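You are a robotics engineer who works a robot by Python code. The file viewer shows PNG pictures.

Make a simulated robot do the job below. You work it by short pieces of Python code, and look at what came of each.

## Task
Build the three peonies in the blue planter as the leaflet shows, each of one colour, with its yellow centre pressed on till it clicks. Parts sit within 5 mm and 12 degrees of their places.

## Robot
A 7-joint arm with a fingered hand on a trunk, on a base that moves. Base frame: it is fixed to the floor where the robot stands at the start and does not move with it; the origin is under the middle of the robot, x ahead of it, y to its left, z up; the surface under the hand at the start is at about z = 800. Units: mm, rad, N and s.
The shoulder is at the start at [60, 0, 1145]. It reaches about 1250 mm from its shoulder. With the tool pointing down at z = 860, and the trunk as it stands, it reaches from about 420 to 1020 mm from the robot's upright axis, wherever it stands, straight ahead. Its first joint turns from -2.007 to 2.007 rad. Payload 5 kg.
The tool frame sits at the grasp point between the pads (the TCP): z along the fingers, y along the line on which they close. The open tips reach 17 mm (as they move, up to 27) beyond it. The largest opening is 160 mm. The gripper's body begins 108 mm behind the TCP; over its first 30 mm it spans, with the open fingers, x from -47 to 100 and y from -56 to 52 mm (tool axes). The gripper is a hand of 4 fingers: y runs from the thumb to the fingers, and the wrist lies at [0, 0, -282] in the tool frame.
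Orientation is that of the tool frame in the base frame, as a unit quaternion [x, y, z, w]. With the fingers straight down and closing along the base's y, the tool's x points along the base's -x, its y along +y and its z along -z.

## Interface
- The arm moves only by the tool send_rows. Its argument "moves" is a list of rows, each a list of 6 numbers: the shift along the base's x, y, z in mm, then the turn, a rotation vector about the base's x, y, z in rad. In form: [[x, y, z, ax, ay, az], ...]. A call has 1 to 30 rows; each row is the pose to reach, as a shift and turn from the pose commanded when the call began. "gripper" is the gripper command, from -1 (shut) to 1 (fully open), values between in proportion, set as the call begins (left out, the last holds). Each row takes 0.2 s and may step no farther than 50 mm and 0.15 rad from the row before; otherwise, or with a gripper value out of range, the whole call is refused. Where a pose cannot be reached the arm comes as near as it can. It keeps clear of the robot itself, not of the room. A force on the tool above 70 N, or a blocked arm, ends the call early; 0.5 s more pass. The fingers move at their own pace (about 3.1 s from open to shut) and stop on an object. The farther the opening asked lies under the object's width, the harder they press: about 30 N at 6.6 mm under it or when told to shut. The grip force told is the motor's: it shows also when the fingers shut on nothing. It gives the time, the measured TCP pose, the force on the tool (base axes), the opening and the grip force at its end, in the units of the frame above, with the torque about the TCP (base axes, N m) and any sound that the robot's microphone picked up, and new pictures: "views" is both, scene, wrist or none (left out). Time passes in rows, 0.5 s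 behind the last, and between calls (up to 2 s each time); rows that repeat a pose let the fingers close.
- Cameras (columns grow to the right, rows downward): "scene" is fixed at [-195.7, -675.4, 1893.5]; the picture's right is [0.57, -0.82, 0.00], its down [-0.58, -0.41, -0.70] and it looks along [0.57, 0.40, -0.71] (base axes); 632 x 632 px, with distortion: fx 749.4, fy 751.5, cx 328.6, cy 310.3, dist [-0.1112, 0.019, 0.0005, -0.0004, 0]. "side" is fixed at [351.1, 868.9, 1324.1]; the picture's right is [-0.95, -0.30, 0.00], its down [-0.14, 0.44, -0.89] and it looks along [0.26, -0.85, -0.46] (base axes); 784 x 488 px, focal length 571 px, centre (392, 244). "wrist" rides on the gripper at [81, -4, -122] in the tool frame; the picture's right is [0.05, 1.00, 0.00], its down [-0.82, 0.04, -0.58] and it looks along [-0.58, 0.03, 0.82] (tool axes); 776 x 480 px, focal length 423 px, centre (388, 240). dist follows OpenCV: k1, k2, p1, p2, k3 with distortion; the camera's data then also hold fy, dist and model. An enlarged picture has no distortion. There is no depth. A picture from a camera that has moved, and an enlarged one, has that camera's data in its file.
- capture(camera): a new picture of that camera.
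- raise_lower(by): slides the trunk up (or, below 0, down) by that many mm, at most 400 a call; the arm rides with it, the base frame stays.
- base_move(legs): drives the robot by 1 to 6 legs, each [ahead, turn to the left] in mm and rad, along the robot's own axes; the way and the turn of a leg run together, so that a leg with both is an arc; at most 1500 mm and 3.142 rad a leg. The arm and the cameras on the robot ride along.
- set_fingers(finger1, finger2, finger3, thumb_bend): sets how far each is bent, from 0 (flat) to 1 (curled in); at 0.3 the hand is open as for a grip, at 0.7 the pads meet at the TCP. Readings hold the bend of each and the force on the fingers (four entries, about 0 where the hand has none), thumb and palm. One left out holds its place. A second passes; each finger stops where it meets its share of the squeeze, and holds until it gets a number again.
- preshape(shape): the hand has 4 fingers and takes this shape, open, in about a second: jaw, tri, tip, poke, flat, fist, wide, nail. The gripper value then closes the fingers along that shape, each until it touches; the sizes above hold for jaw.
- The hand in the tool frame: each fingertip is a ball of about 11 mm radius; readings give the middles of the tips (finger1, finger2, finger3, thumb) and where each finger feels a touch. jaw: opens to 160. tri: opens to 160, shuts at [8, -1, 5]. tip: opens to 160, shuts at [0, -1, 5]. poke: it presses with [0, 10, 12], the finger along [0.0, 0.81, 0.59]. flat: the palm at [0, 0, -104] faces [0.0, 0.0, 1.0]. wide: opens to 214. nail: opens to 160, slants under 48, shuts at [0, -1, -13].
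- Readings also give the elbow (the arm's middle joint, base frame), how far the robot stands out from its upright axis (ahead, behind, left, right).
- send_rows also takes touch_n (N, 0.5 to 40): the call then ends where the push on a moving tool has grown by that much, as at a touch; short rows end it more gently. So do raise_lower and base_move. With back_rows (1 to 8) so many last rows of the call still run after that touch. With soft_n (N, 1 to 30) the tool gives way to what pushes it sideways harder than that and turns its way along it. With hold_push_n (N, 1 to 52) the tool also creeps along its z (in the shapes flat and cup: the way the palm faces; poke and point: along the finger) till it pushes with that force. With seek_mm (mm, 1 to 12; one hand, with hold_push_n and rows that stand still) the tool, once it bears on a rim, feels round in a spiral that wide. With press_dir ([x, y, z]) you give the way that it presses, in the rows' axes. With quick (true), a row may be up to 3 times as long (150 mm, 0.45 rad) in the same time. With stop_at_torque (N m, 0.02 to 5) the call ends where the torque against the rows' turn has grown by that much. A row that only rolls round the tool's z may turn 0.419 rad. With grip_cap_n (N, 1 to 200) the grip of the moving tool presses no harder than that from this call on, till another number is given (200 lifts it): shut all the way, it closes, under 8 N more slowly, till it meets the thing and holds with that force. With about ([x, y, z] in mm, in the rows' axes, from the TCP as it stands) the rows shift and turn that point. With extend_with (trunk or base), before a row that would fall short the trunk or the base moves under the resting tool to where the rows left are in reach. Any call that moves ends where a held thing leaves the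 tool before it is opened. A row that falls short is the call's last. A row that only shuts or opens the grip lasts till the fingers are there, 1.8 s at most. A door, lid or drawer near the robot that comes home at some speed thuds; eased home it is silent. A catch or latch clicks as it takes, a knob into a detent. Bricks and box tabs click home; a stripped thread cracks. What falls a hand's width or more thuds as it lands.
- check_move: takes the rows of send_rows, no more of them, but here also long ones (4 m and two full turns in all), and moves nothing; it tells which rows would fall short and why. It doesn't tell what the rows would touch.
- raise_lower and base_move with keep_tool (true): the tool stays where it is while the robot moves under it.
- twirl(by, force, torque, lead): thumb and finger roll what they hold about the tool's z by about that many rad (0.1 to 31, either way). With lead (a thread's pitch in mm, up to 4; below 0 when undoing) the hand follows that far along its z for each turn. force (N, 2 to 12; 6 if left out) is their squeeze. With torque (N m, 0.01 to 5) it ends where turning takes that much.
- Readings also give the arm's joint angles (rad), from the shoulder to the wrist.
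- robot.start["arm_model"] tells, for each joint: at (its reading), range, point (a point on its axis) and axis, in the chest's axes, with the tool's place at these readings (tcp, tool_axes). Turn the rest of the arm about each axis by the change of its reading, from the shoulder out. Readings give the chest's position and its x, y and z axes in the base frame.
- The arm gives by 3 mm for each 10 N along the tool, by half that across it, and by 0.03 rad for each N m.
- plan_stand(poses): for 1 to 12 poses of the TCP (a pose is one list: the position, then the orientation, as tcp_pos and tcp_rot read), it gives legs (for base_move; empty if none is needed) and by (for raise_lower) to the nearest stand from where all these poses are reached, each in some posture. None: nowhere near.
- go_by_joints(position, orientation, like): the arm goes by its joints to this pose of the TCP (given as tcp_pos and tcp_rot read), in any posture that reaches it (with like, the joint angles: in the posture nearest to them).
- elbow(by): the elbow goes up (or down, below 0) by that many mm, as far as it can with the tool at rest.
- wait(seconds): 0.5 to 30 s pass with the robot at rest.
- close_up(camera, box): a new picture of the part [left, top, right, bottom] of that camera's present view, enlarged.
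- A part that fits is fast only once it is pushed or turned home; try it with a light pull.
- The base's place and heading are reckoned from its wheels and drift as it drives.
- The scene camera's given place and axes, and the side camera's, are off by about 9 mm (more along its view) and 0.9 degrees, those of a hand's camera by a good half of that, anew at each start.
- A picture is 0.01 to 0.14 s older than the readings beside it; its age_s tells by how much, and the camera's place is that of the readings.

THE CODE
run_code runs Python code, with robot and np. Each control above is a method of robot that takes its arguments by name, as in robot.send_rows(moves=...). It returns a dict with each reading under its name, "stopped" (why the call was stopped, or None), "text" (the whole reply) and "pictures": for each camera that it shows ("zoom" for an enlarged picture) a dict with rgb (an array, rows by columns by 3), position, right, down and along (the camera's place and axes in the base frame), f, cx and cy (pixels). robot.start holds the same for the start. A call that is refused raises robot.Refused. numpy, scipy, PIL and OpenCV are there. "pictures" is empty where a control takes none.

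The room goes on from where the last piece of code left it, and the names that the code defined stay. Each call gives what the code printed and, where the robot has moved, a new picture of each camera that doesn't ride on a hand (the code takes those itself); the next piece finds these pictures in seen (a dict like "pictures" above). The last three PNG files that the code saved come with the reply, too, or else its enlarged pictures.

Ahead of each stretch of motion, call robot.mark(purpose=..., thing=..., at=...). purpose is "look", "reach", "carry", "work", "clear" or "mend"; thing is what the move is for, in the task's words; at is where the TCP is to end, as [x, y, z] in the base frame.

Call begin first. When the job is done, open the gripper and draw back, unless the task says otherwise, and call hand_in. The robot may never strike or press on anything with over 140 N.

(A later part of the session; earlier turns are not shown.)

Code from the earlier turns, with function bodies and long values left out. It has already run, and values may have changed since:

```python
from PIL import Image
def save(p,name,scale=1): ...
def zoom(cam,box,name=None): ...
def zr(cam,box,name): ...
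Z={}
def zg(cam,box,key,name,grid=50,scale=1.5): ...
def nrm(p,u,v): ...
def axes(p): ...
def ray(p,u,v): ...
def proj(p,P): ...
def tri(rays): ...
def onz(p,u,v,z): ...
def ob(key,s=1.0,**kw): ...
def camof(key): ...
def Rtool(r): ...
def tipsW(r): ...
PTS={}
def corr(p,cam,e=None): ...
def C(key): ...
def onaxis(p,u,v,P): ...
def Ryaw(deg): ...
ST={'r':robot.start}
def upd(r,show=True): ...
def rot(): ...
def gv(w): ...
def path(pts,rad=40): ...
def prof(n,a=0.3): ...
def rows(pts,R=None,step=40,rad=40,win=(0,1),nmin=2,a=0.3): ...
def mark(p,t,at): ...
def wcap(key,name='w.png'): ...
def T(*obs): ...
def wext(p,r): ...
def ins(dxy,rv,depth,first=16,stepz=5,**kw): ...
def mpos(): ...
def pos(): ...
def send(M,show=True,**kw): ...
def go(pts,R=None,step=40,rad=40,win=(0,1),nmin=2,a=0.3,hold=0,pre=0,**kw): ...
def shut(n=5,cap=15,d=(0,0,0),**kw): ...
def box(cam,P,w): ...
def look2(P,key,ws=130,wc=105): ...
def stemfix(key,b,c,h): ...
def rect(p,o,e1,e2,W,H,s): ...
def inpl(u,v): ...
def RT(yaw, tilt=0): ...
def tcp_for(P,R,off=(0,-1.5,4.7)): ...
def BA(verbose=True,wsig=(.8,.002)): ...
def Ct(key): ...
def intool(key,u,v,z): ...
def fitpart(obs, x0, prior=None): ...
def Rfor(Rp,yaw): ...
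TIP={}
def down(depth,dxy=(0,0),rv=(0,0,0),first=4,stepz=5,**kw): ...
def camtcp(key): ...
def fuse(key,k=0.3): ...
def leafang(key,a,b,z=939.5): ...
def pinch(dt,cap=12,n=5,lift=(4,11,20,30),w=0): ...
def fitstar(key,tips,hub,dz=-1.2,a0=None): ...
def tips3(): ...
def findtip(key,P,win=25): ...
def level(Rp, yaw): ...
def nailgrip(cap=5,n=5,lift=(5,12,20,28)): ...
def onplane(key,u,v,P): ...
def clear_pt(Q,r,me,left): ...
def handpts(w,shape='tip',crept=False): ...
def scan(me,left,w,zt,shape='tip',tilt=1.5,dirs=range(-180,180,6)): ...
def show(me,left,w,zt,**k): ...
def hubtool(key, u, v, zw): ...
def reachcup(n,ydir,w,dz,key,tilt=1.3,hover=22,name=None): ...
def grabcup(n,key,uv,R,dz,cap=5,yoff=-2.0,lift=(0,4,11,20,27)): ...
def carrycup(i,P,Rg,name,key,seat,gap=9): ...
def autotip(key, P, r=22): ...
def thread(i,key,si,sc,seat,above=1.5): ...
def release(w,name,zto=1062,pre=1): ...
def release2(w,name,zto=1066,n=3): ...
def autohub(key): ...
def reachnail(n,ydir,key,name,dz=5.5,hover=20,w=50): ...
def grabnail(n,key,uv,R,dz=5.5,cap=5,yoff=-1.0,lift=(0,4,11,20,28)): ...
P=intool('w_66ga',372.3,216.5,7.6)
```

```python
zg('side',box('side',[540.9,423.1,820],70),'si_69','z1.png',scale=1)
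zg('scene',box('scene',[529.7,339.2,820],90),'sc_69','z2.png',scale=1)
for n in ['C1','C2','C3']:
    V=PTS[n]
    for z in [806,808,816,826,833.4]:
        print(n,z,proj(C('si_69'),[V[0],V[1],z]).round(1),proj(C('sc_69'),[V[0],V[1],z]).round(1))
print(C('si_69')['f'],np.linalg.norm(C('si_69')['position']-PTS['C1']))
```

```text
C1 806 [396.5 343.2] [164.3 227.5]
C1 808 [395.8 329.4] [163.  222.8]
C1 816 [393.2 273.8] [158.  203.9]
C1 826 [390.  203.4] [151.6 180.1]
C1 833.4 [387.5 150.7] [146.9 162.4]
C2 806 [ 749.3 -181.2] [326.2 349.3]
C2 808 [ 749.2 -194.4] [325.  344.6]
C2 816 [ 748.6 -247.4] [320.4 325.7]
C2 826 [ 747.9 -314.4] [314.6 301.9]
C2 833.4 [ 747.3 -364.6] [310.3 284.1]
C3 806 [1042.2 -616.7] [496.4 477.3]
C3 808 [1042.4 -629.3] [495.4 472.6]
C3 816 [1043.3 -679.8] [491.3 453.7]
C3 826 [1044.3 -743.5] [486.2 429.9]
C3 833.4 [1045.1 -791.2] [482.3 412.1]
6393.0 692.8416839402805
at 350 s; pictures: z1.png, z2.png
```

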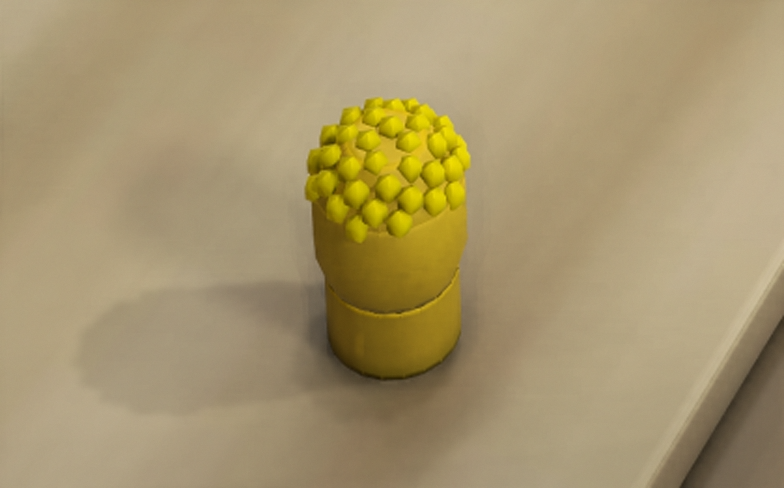

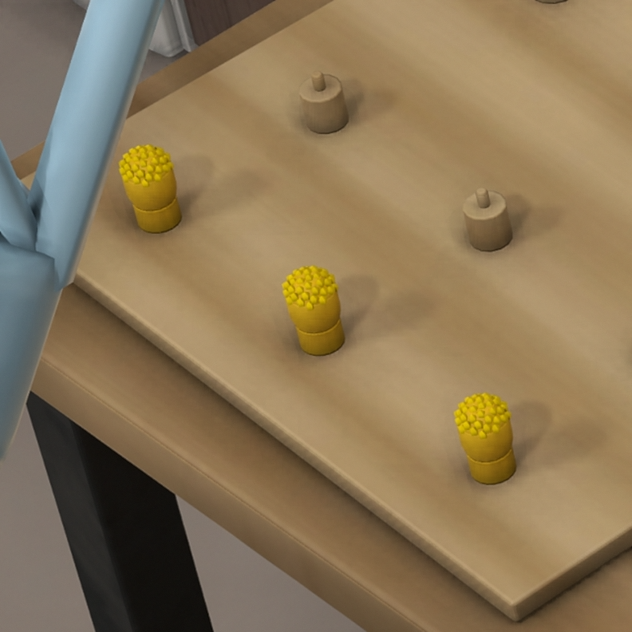

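```python
print('C1 foot',T(('si_69',393.7,334),('sc_69',159,217)))
print('C2 foot',T(('si_68c',391.5,285),('sc_69',321.3,339.2)))
print('C3 foot',T(('si_68c',549,49.5),('sc_69',492.3,467.5)))
print('C1 seam',T(('si_69',392.5,269),('sc_69',155.5,194.5)))
print('C1 dome centre',T(('si_69',388,180),('sc_69',147.5,172)))
print('C2 dome centre',T(('si_68c',390.5,208),('sc_69',311,293.5)))
print('C3 dome centre scene only',onaxis(C('sc_69'),483,422,PTS['C3'][:2]) if 0 else '')
# silhouette overlay of candidate profiles
import cv2
def overlay(key,B,prof,name):
    im=Z[key]['rgb'].copy()
    for h,r in prof:
        a=np.linspace(0,2*np.pi,60); P=np.c_[B[0]+r*np.cos(a),B[1]+r*np.sin(a),np.full(60,B[2]+h)]
        q=np.array([proj(C(key),p) for p in P])
        cv2.polylines(im,[np.round(q*16).astype(np.int32)],True,(255,0,0),1,cv2.LINE_AA,4)
    Image.fromarray(im).save(name)
B=T(('si_69',393.7,334),('sc_69',159,217))[0]
overlay('si_69',B,[(0,7),(9.5,7),(21,8.2),(24,7),(26,4.5),(27,0.5)],'z1.png')
```

```text
C1 foot (array([540.8, 424.7, 809.4]), array([0.35, 0.35]))
C2 foot (array([529.5, 340.5, 809.5]), array([0.27, 0.27]))
C3 foot (array([518.4, 256.2, 809.5]), array([0.17, 0.17]))
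C1 seam (array([541. , 424.3, 818.5]), array([0.73, 0.73]))
C1 dome centre (array([540.7, 423.5, 829.6]), array([0.2, 0.2]))
C2 dome centre (array([529.5, 339.5, 829.7]), array([0.16, 0.16]))
C3 dome centre scene only
at 350 s; pictures: z1.png
```

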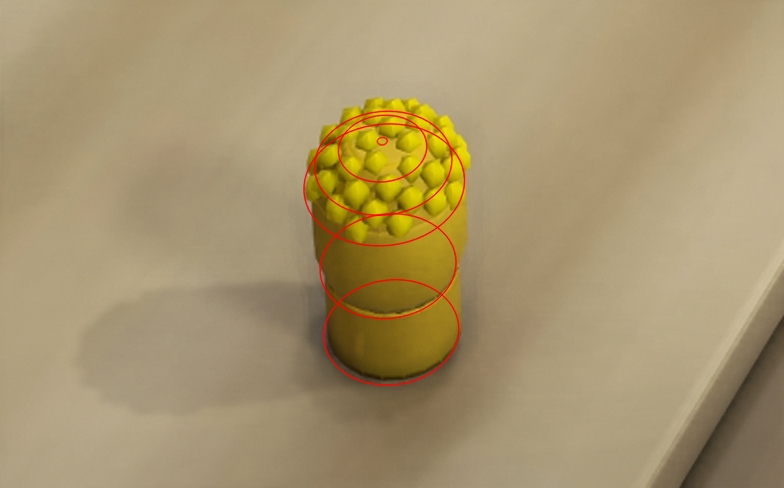

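```python
CF={1:np.array([540.8,424.0,808.8]),2:np.array([529.5,339.9,808.8]),3:np.array([518.4,255.7,808.8])}
def reachc(i,key,ydir=44,h=20.3,hover=26,w=34,zt=None):
    V=CF[i]; R=RT(ydir-90,2.2)
    g=tcp_for(V+[0,0,h],R,off=(0,-1.2,-13))
    mark('reach','yellow centre',g)
    p=pos(); zt=p[2]+2 if zt is None else zt
    go([[g[0],g[1],zt],g+[0,0,hover]],R=R,w=w,step=42,rad=120,win=(0.1,0.75))
    wcap('w_'+key); fuse('w_'+key)
    look2(V+[0,0,25],key,ws=150,wc=110)
    zg('wrist',[200,80,580,315],'w_'+key+'a','z3.png',scale=1)
    print('foot',proj(C('w_'+key+'a'),V),'dome',proj(C('w_'+key+'a'),V+[0,0,21])); return R
Rc=reachc(1,'70')
```

```text
t 355.7 pos [542.9 423.9 841.8] ypr [-46.25  -1.35   1.42] F [0.8, -0.2, -0.3] T [-0.01, -0.02, 0.04] w 33.9 gf 0.0 stop None
   tips [[29.8, 124.9, -15.1], [0.0, 27.2, -11.5], [-30.2, 124.6, -15.5], [0.3, -30.1, -13.6]] ff [0.1, 0.0, 0.0, 0.0, 0.0, 0.1]
   > joints allow a turn about the tool's z of: [4.014, -3.84]
   est [542.5 424.4 841.9] meas-pred [ 0.9 -1.3 -0.4]
   fused [543.1 424.1 842.3] cam [544.4 423.5 843.3]
foot [363.52539835 193.11743281] dome [365.76142855 246.1283252 ]
at 356 s; pictures: scene, side, z1.png, z2.png, z3.png
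```

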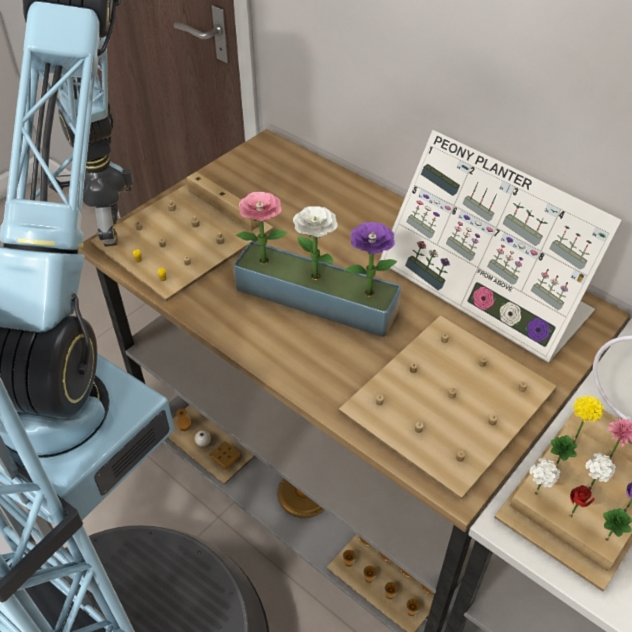

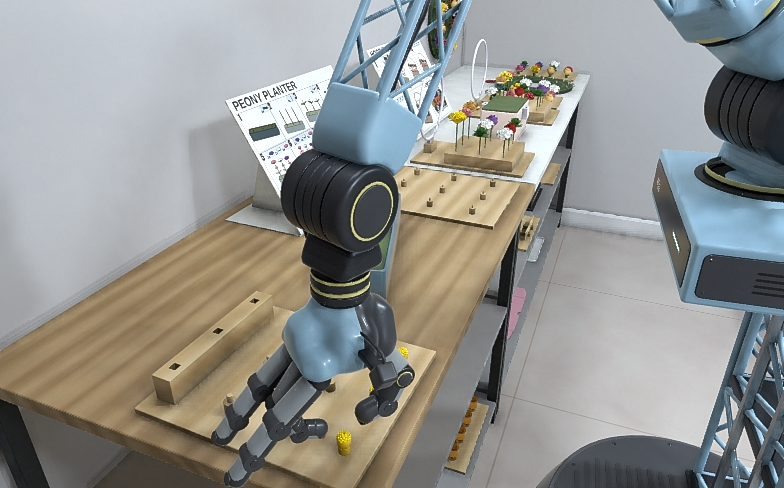

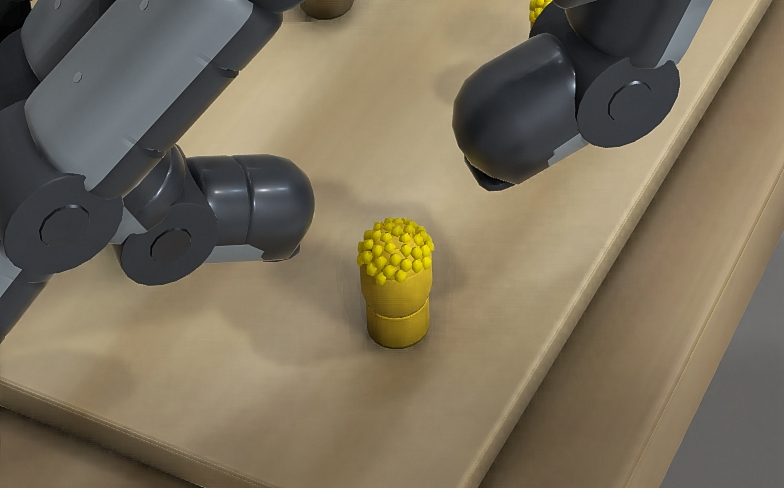

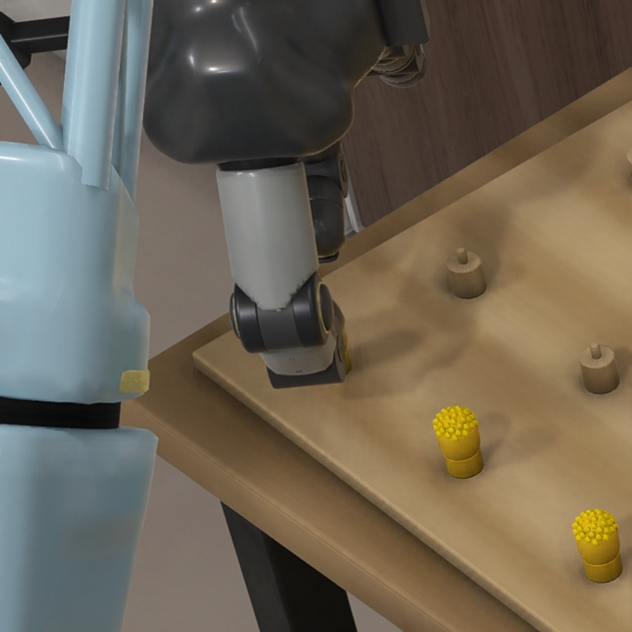

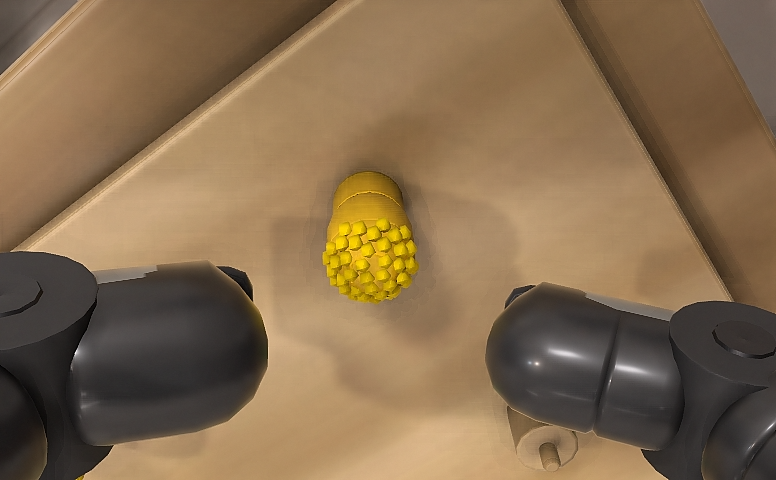

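```python
def grabc(i,key,uv,R,h=20.3,cap=10,lift=(4,11,20,30)):
    V=CF[i]
    Pt,Pw=hubtool('w_'+key+'a',*uv,V[2]); print(Pt.round(1),Pw.round(1))
    assert np.abs(Pw-V).max()<3
    Q=0.7*Pw+0.3*V
    g=tcp_for(Q+[0,0,h],R,off=(0,-1.4,-13))
    go([[g[0],g[1],g[2]+13],g],R=R,step=13,show=False)
    print('foot in tool',rot().inv().apply(Q-pos()).round(1))
    send([[0,0,0]]+[[0,0,x] for x in lift],w=0,grip_cap_n=cap)
    k=key+'g'; wcap('w_'+k,None)
    look2(pos(),k,ws=110,wc=110)
    zg('wrist',[200,110,580,345],'w_'+k+'a','z3.png',scale=1)
grabc(1,'70',(368,200),Rc)
```

```text
[ 2.1 -2.4 33.5] [540.7 424.8 808.8]
foot in tool [-0.5 -2.1  7.1]
t 359.5 pos [541.8 425.8 844.2] ypr [-45.66  -1.63   1.8 ] F [0.0, 0.9, -0.2] T [-0.01, -0.01, -0.04] w 10.5 gf 10.2 stop None
   tips [[29.8, 100.4, 2.7], [1.0, 14.2, -12.1], [-29.9, 101.0, 2.7], [0.4, -20.4, -13.9]] ff [0.1, 8.0, 0.1, 0.1, 8.0, 0.0]
   > touch: [-, [-0.3, 6.2, -12.7], -, [-1.7, -10.1, -13.5]]
   > joints allow a turn about the tool's z of: [4.014, -3.84]
   est [541.7 426.  845.3] meas-pred [ 0.1 -0.3 -1.8]
at 359 s; pictures: scene, side, z1.png, z2.png, z3.png
```

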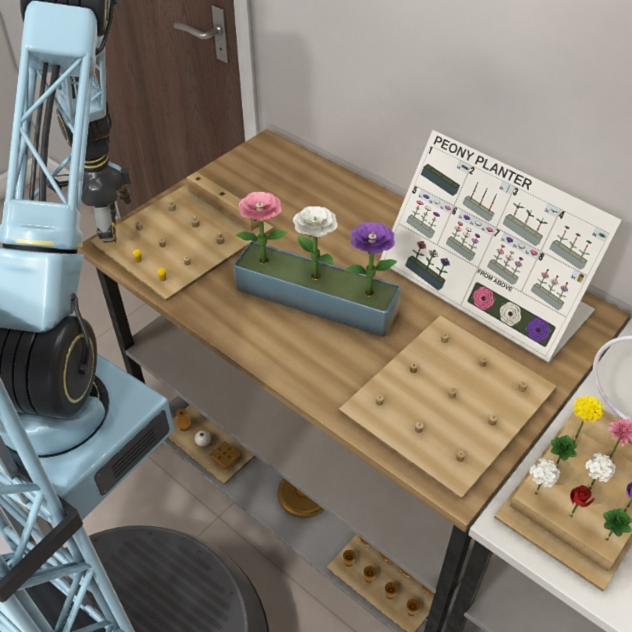

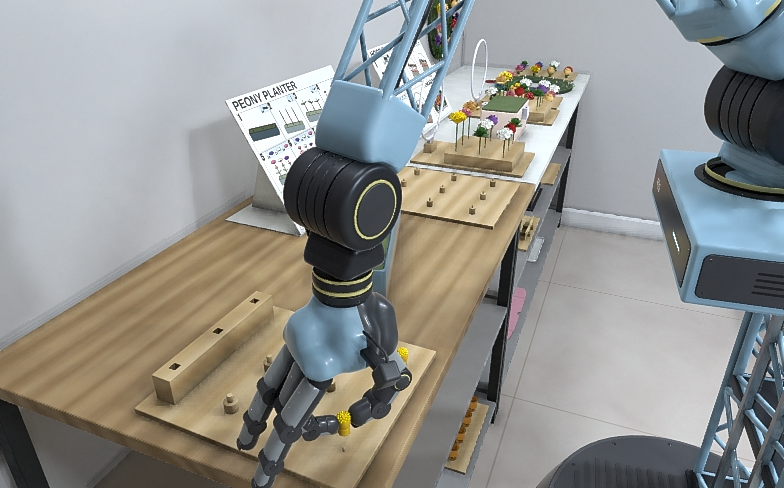

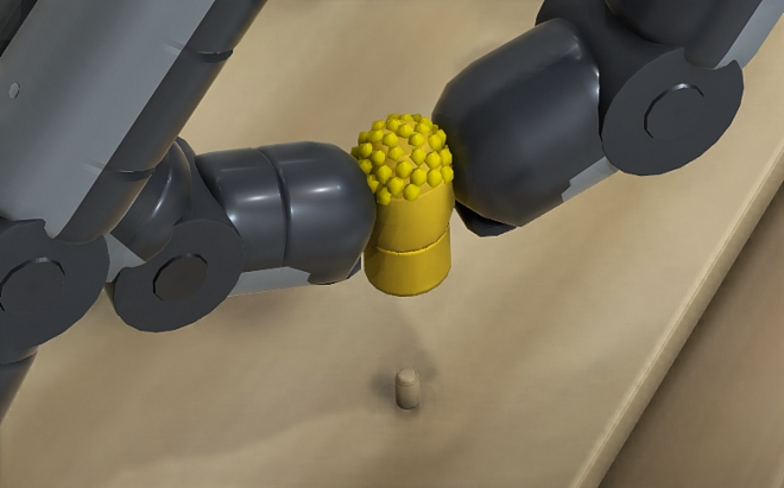

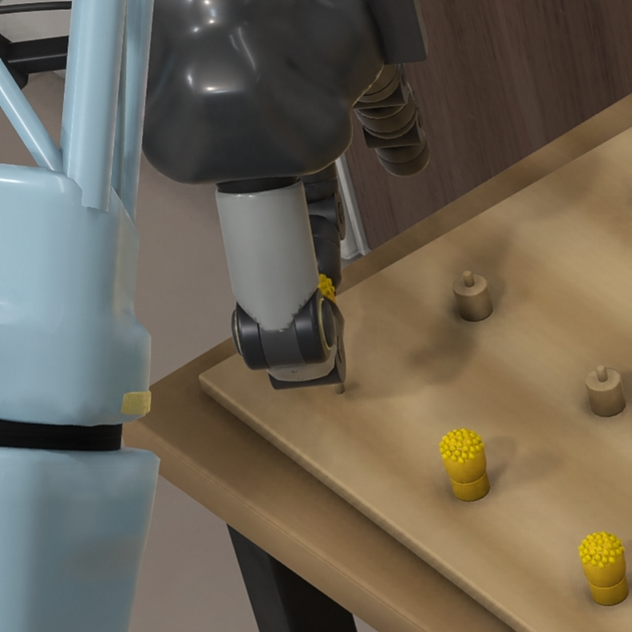

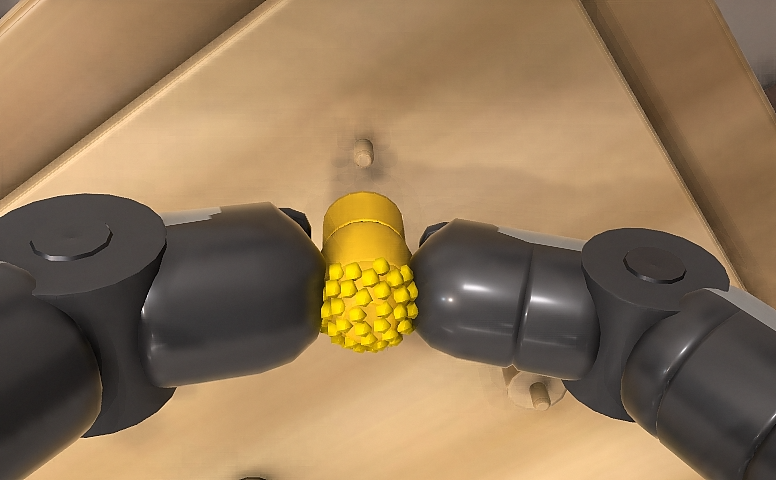

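```python
def cpose(k,wf,wd,sf,sd):
    # the wrist camera moved to the filtered pose
    F=T(('si_'+k,*sf),('w_'+k+'a',*wf)); D=T(('si_'+k,*sd),('w_'+k+'a',*wd)); a=D[0]-F[0]
    print('foot',F,'dome',D,'axis',(a/np.linalg.norm(a)).round(3),np.linalg.norm(a).round(1))
    for z in [6,7,8]: print(' tool foot',intool('w_'+k+'a',*wf,z).round(1),'dome',intool('w_'+k+'a',*wd,z-20.7).round(1))
    print(' vertical in tool',rot().inv().apply([0,0,20.7]).round(1))
cpose('70g',(363,225),(368.5,303),(407.5,268),(402,166))
cpose
print(hubtool('w_70a',370.5,255,829.5)[1], hubtool('w_70a',368,200,808.8)[1])
```

```text
foot (array([540. , 424.4, 839.9]), array([0.64, 0.64])) dome (array([539.7, 425.1, 862.6]), array([0.67, 0.67])) axis [-0.013  0.031  0.999] 22.7
 tool foot [-0.7 -2.8  6. ] dome [ -1.7  -1.7 -14.7]
 tool foot [-1.3 -2.8  7. ] dome [ -2.5  -1.6 -13.7]
 tool foot [-2.  -2.8  8. ] dome [ -3.3  -1.6 -12.7]
 vertical in tool [  0.1   0.9 -20.7]
[541.07014623 425.31360355 829.5       ] [540.71247385 425.95255741 808.8       ]
at 359 s; pictures: none, as the robot has not moved
```

```python
carrycup(1,np.array([-1.3,-2.8,7.0]),RT(-95,2.4),'yellow centre','71',1018,gap=1)
print(ST['r']['touch']); print(proj(C('w_71a'),TIP[1]))
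```

```text
t 364.6 pos [ 639.8   75.9 1037.9] ypr [-94.96  -2.16  -0.66] F [0.2, 1.4, -0.6] T [0.01, 0.01, 0.0] w 10.4 gf 9.9 stop None
   tips [[29.8, 98.6, 2.9], [1.0, 14.2, -12.1], [-29.9, 101.0, 2.7], [0.4, -20.4, -13.9]] ff [0.0, 8.6, 0.0, 0.0, 8.6, 0.0]
   > touch: [-, [0.4, 5.8, -12.6], -, [-1.8, -10.4, -14.4]]
   > joints allow a turn about the tool's z of: [3.665, -4.189]
   est [ 639.8   75.5 1037.6] meas-pred [0.1 1.1 0.8]
tip [394.79527757 260.81498082] [318.75276529 330.90858221]
hub aim [394.2072607 231.4043164] [317.18075798 310.63024471]
[None, [0.4, 5.8, -12.6], None, [-1.8, -10.4, -14.4]]
[357.68661283 208.2011983 ]
at 365 s; pictures: scene, side, z1.png, z2.png, z3.png
```

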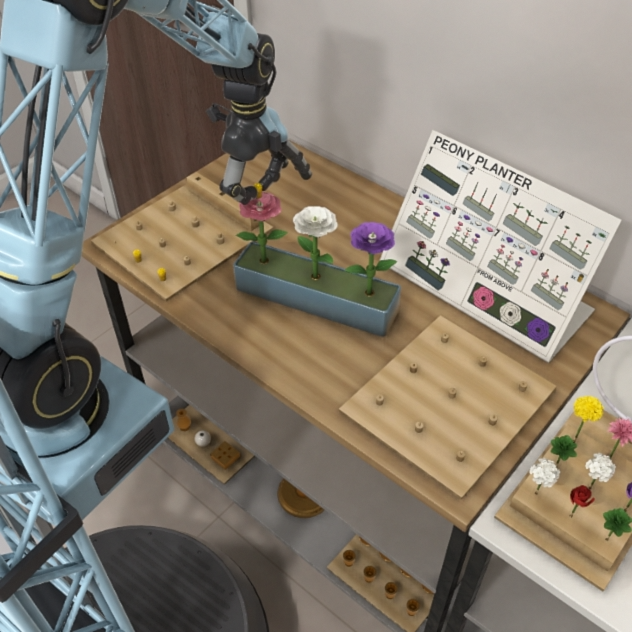

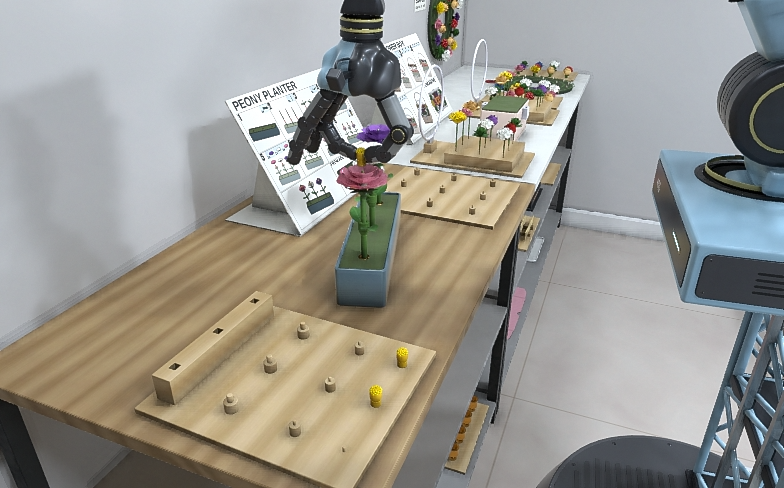

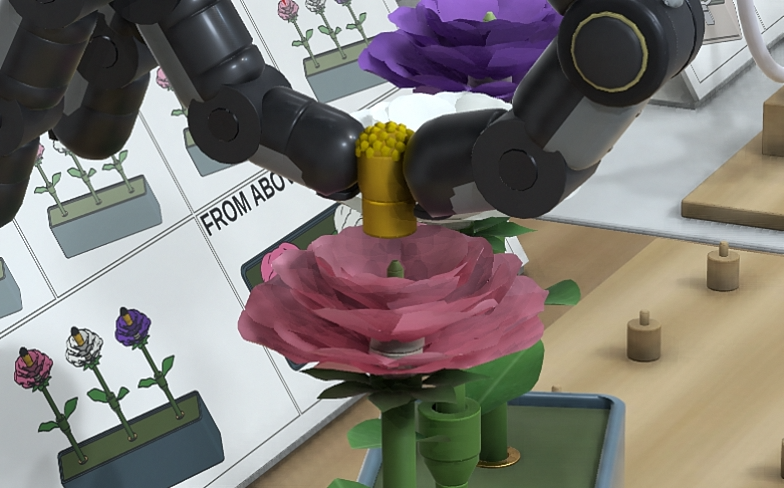

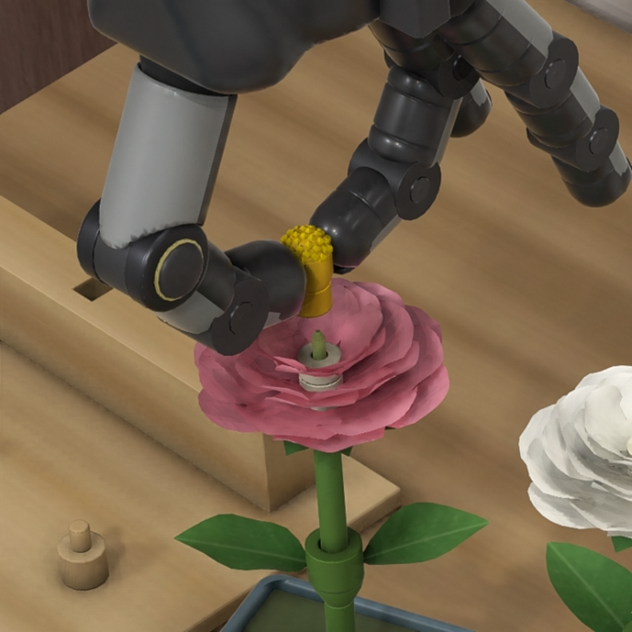

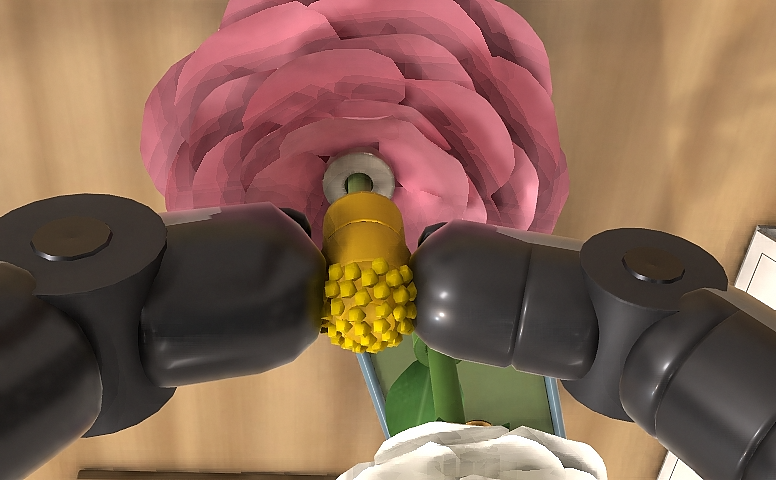

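```python
look2(TIP[1]+[0,0,10],'71b',ws=56,wc=40)
print('tip',proj(C('si_71b'),TIP[1]),proj(C('sc_71b'),TIP[1]))
```

```text
tip [398.57232126 324.74710165] [326.94330611 386.18963126]
at 365 s; pictures: z1.png, z2.png
```

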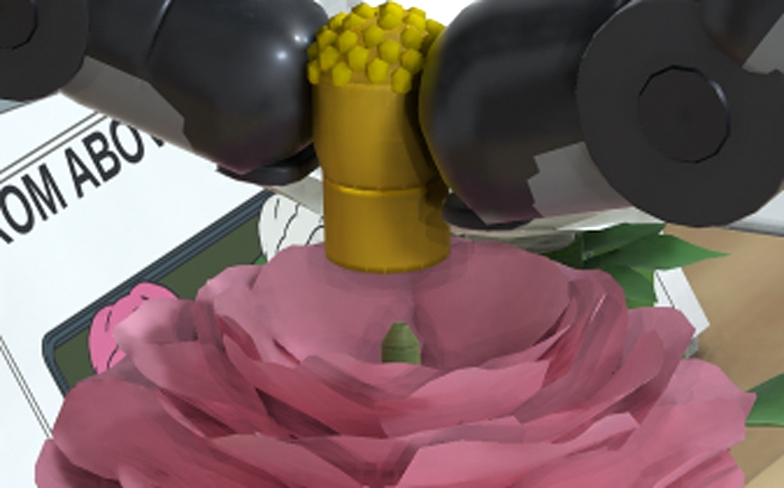

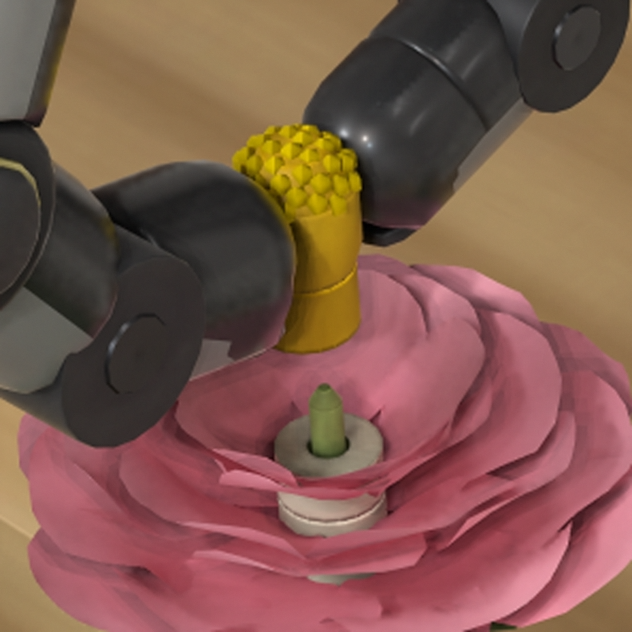

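```python
F=T(('si_71b',388.2,251.5),('sc_71b',306.3,319)); D=T(('si_71b',377.5,62),('sc_71b',297,178)); tp=T(('si_71b',401,325),('sc_71b',324.5,387))
print(F,D,tp); a=D[0]-F[0]; print(a/np.linalg.norm(a),np.linalg.norm(a)); print('dxy',tp[0]-F[0],'foot in tool',rot().inv().apply(F[0]-pos()))
```

```text
(array([ 637.2,   76.4, 1031.5]), array([0.02, 0.02])) (array([ 637.8,   76.6, 1053.2]), array([0.14, 0.14])) (array([ 636.8,   73.8, 1022. ]), array([0.01, 0.01]))
[0.02763803 0.00921268 0.99957554] 21.709214633422413
dxy [-0.4 -2.6 -9.5] foot in tool [ 0.77454676 -2.86806397  5.97211766]
at 365 s; pictures: none, as the robot has not moved
```

```python
dxy=(tp[0]-F[0])[:2]
r=down(13.5,dxy=dxy,first=3,stepz=3.5,touch_n=2.0)
print(r['touch'])
wcap('w_71d',None); look2(TIP[1]+[0,0,5],'71d',ws=70,wc=52); zg('wrist',[200,110,580,345],'w_71da','z3.png',scale=1);
```

```text
t 365.8 pos [ 639.7   73.2 1023.6] ypr [-94.96  -2.16  -0.66] F [-0.6, -0.3, -0.4] T [0.03, 0.0, -0.01] w 10.4 gf 10.3 stop None
   tips [[30.8, 97.4, 4.4], [1.0, 14.2, -12.1], [-29.9, 101.0, 2.7], [0.4, -20.4, -13.9]] ff [0.1, 8.6, 0.0, 0.0, 8.6, 0.1]
   > touch: [-, [-0.2, 6.2, -13.5], -, [-1.7, -9.7, -14.2]]
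   > joints allow a turn about the tool's z of: [3.665, -4.189]
   est [ 639.5   73.  1023.9] meas-pred [ 0.3  0.3 -0.5]
went [ -0.3  -2.5 -13.7]
[None, [-0.2, 6.2, -13.5], None, [-1.7, -9.7, -14.2]]
at 366 s; pictures: scene, side, z1.png, z2.png, z3.png
```

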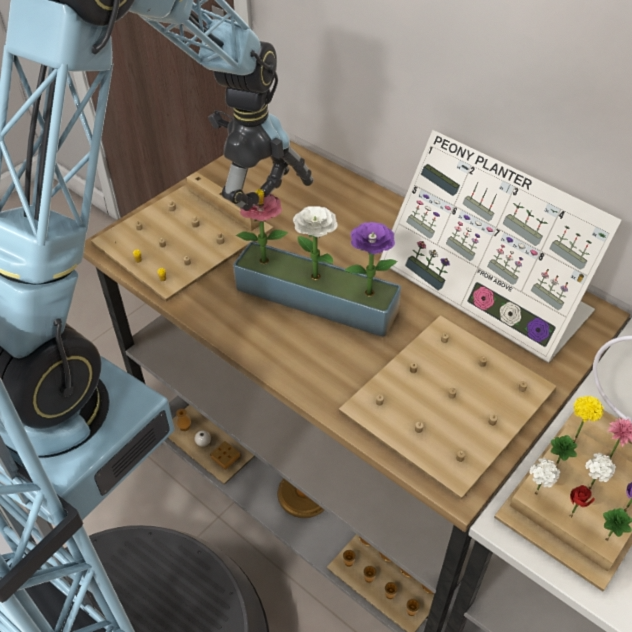

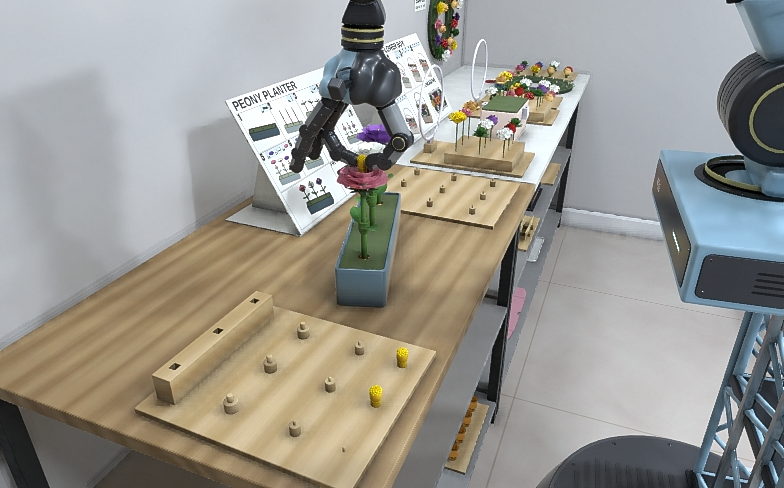

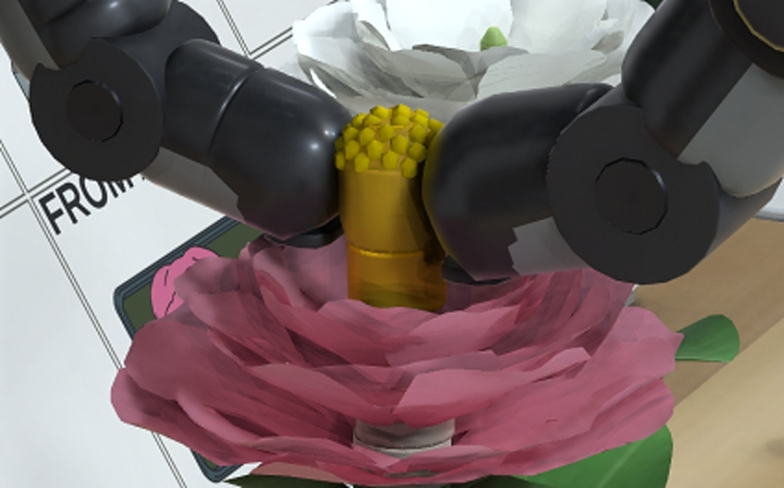

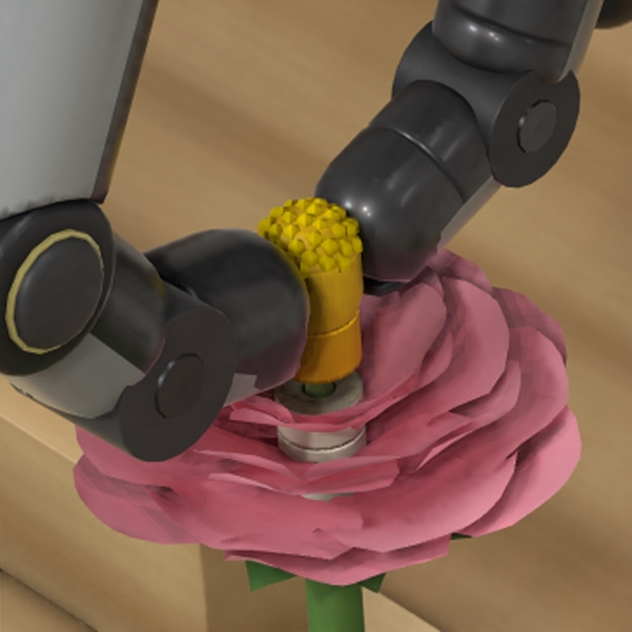

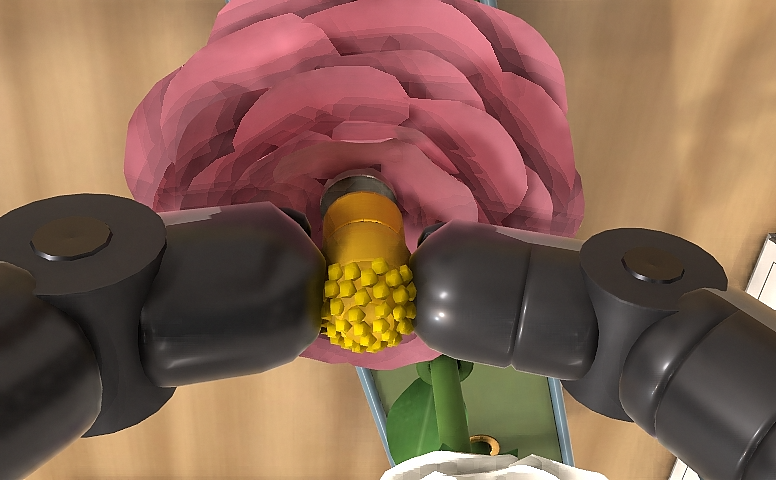

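```python
p=pos(); mark('work','yellow centre',p+[0,0,-6])
r=down(6,dxy=(-0.4,0),first=1.5,stepz=1.5,touch_n=3.0)
print(r['touch'])
wcap('w_71e',None); look2(TIP[1]+[0,0,5],'71e',ws=70,wc=52); zg('wrist',[200,110,580,345],'w_71ea','z3.png',scale=1);
```

```text
t 366.9 pos [ 638.7   71.2 1023.7] ypr [-94.96  -2.16  -0.66] F [-0.2, 1.1, 3.4] T [0.03, 0.03, 0.02] w 10.4 gf 9.7 stop stopped in row 3: the force on the tool changed by as much as was asked; the commanded pose now lies on the row's line, as far along as the tool got
   tips [[30.8, 97.4, 4.4], [1.0, 14.2, -12.1], [-29.9, 101.0, 2.7], [0.4, -20.4, -13.9]] ff [0.0, 10.2, 0.1, 0.1, 10.9, 0.0]
   > touch: [-, [-0.4, 7.3, -11.7], -, [-0.5, -12.3, -12.1]]
   > joints allow a turn about the tool's z of: [3.665, -4.189]
   > stopped in row 3: the force on the tool changed by as much as was asked; the commanded pose now lies on the row's line, as far along as the tool got
   est [ 638.9   72.4 1023.7] meas-pred [-0.4 -1.8  5.8]
went [-0.5 -0.6 -0.2]
[None, [-0.4, 7.3, -11.7], None, [-0.5, -12.3, -12.1]]
at 367 s; pictures: scene, side, z1.png, z2.png, z3.png
```

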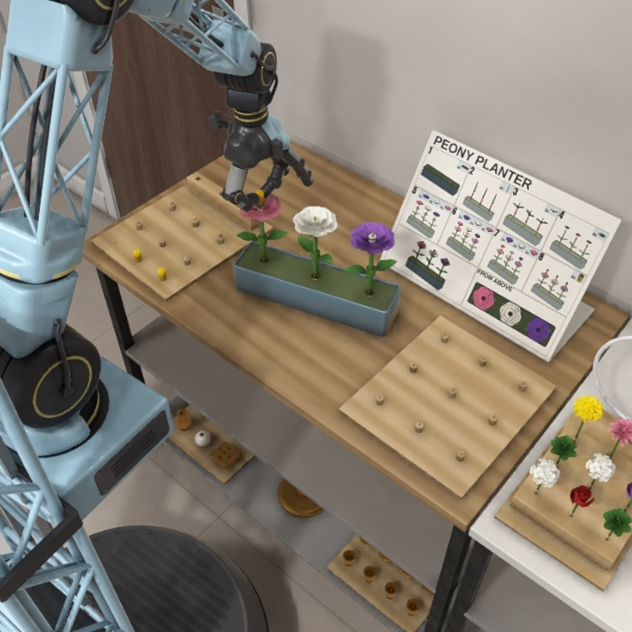

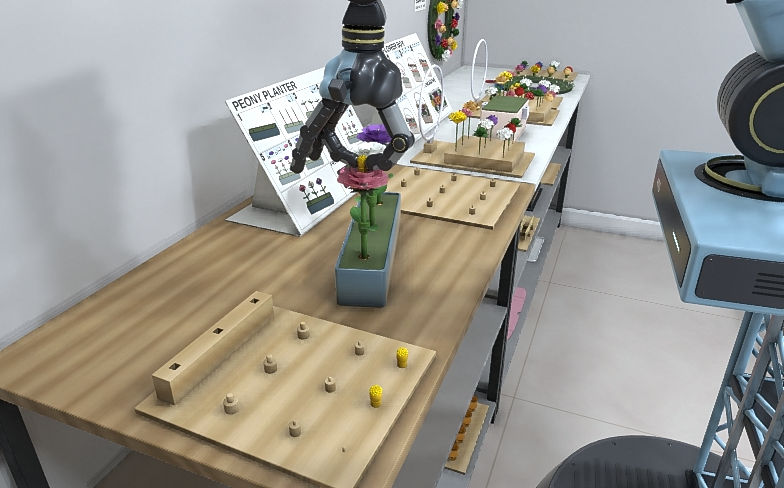

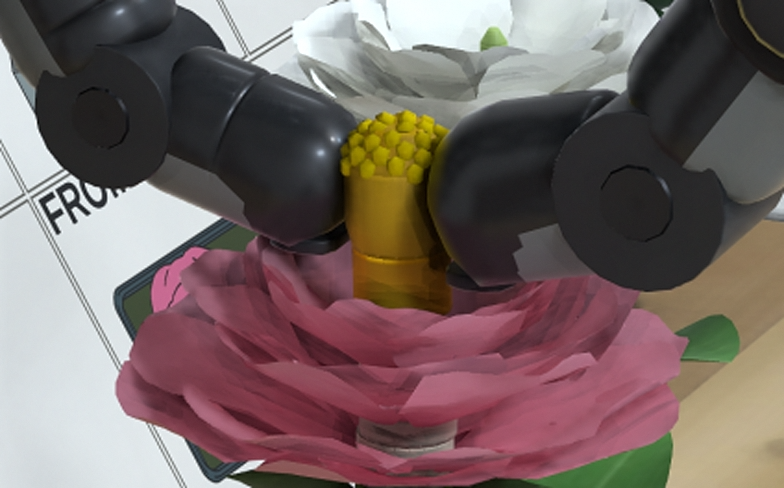

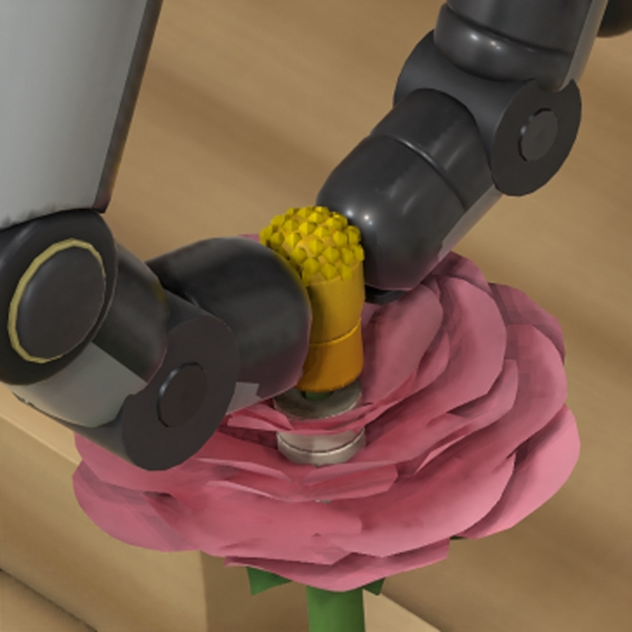

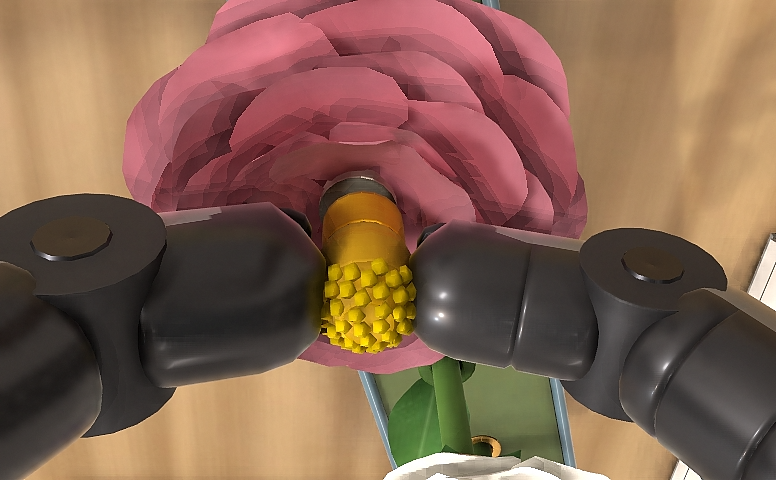

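```python
p=pos(); mark('work','yellow centre',[p[0],p[1],1048])
M=[[0,0,0],[0,0,6],[-0.3,0.4,14],[-0.6,0.8,21],[-0.7,1.0,25]]
r=send(M,w=20)
wcap('w_71f',None); look2(TIP[1]+[0,0,12],'71f',ws=70,wc=52); zg('wrist',[200,110,580,345],'w_71fa','z3.png',scale=1);
```

```text
t 369.2 pos [ 639.1   74.4 1047.5] ypr [-94.96  -2.25  -0.58] F [-0.8, 0.4, 0.1] T [0.01, -0.01, 0.01] w 20.1 gf 0.0 stop None
   tips [[29.9, 119.4, -10.5], [0.1, 20.3, -11.1], [-30.6, 124.4, -13.8], [-0.2, -22.3, -14.1]] ff [0.1, 0.0, 0.0, 0.0, 0.0, 0.1]
   > joints allow a turn about the tool's z of: [3.665, -4.189]
   est [ 638.5   73.7 1048.3] meas-pred [ 0.9  1.  -1.2]
at 370 s; pictures: scene, side, z1.png, z2.png, z3.png
```

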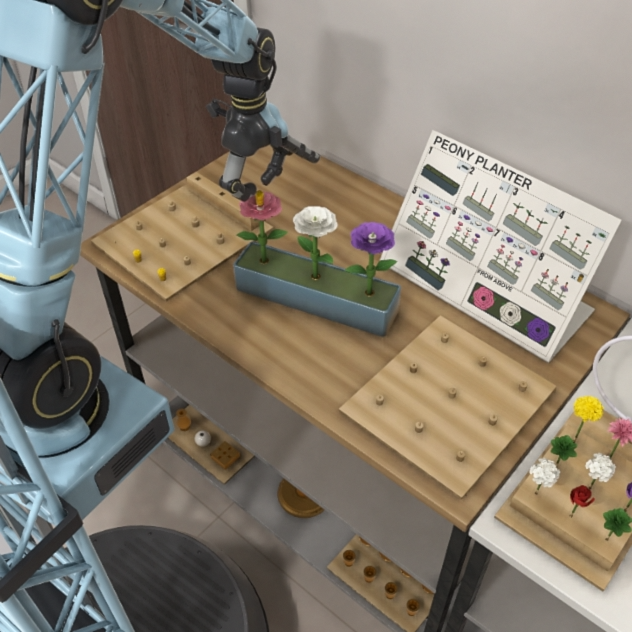

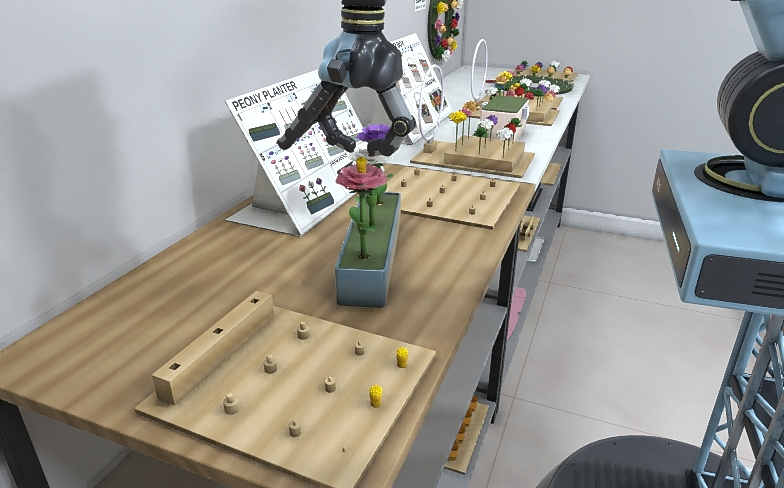

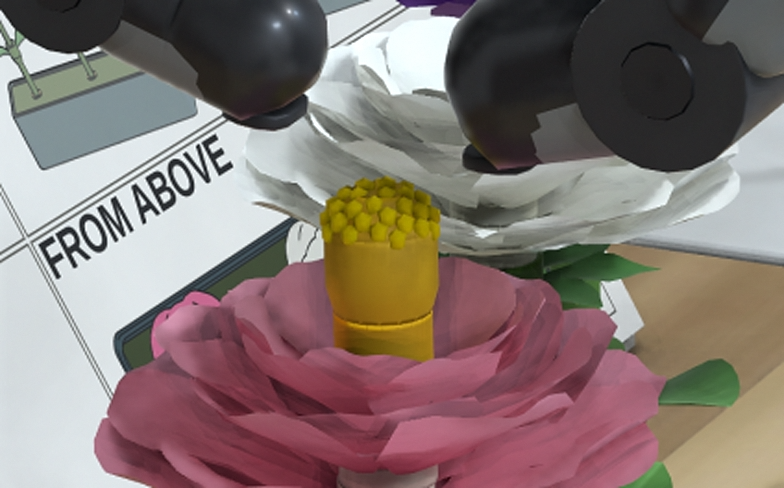

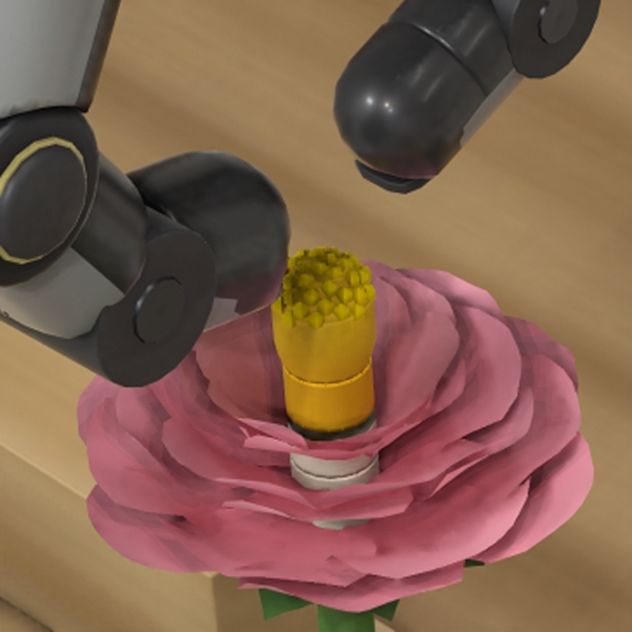

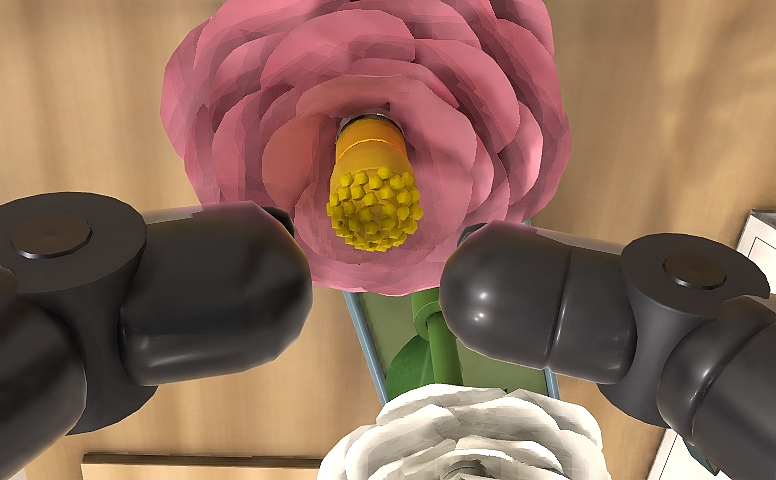

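```python
D=T(('si_71f',381,225),('sc_71f',324,294)); F=T(('si_71f',383,311),('sc_71f',327.5,358)); print('dome',D,'seam',F)
print('wrist',hubtool('w_71fa',375.5,208,D[0][2]))
g=tcp_for([D[0][0],D[0][1],1041],rot(),off=(0,-1.3,-1)); d=g-pos(); print(d)
assert np.abs(d[:2]).max()<4
mark('work','yellow centre',[g[0],g[1],1038])
M=[[0,0,0]]+[[d[0],d[1],-z] for z in (3,6,8,10,12,14,16,18)]
r=send(M,w=0,grip_cap_n=20,touch_n=12)
print(r['touch'])
wcap('w_71p',None); look2(TIP[1]+[0,0,12],'71p',ws=70,wc=52); zg('wrist',[200,110,580,345],'w_71pa','z3.png',scale=1);
```

```text
dome (array([ 638.9,   74.2, 1036.5]), array([0.23, 0.23])) seam (array([ 638.8,   74.4, 1024. ]), array([0.2, 0.2]))
wrist (array([-0.6394133 , -0.69327911, 11.76630216]), array([ 638.26163641,   73.02188448, 1036.5       ]))
[ 1.68729891  0.35897352 -8.22730025]
t 372.9 pos [ 640.1   74.3 1037.3] ypr [-94.79  -2.16  -0.66] F [-0.1, 0.1, 4.4] T [0.01, 0.02, 0.02] w 0.0 gf 20.1 stop stopped in row 9: the force on the tool changed by as much as was asked; the commanded pose now lies on the row's line, as far along as the tool got
   tips [[29.9, 107.7, -1.2], [0.0, 6.1, -13.4], [-30.5, 103.3, 2.2], [0.1, -11.2, -15.5]] ff [0.0, 0.1, 0.1, 0.0, 0.0, 0.0]
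   > joints allow a turn about the tool's z of: [3.665, -4.189]
   > heard: snap
   > stopped in row 9: the force on the tool changed by as much as was asked; the commanded pose now lies on the row's line, as far along as the tool got
   est [ 640.2   74.2 1037.3] meas-pred [-0.1  0.2  7. ]
Traceback (most recent call last):
  File "code130", line 8, in <module>
    print(r['touch'])
          ~^^^^^^^^^
KeyError: 'touch'
at 373 s; pictures: scene, side
```

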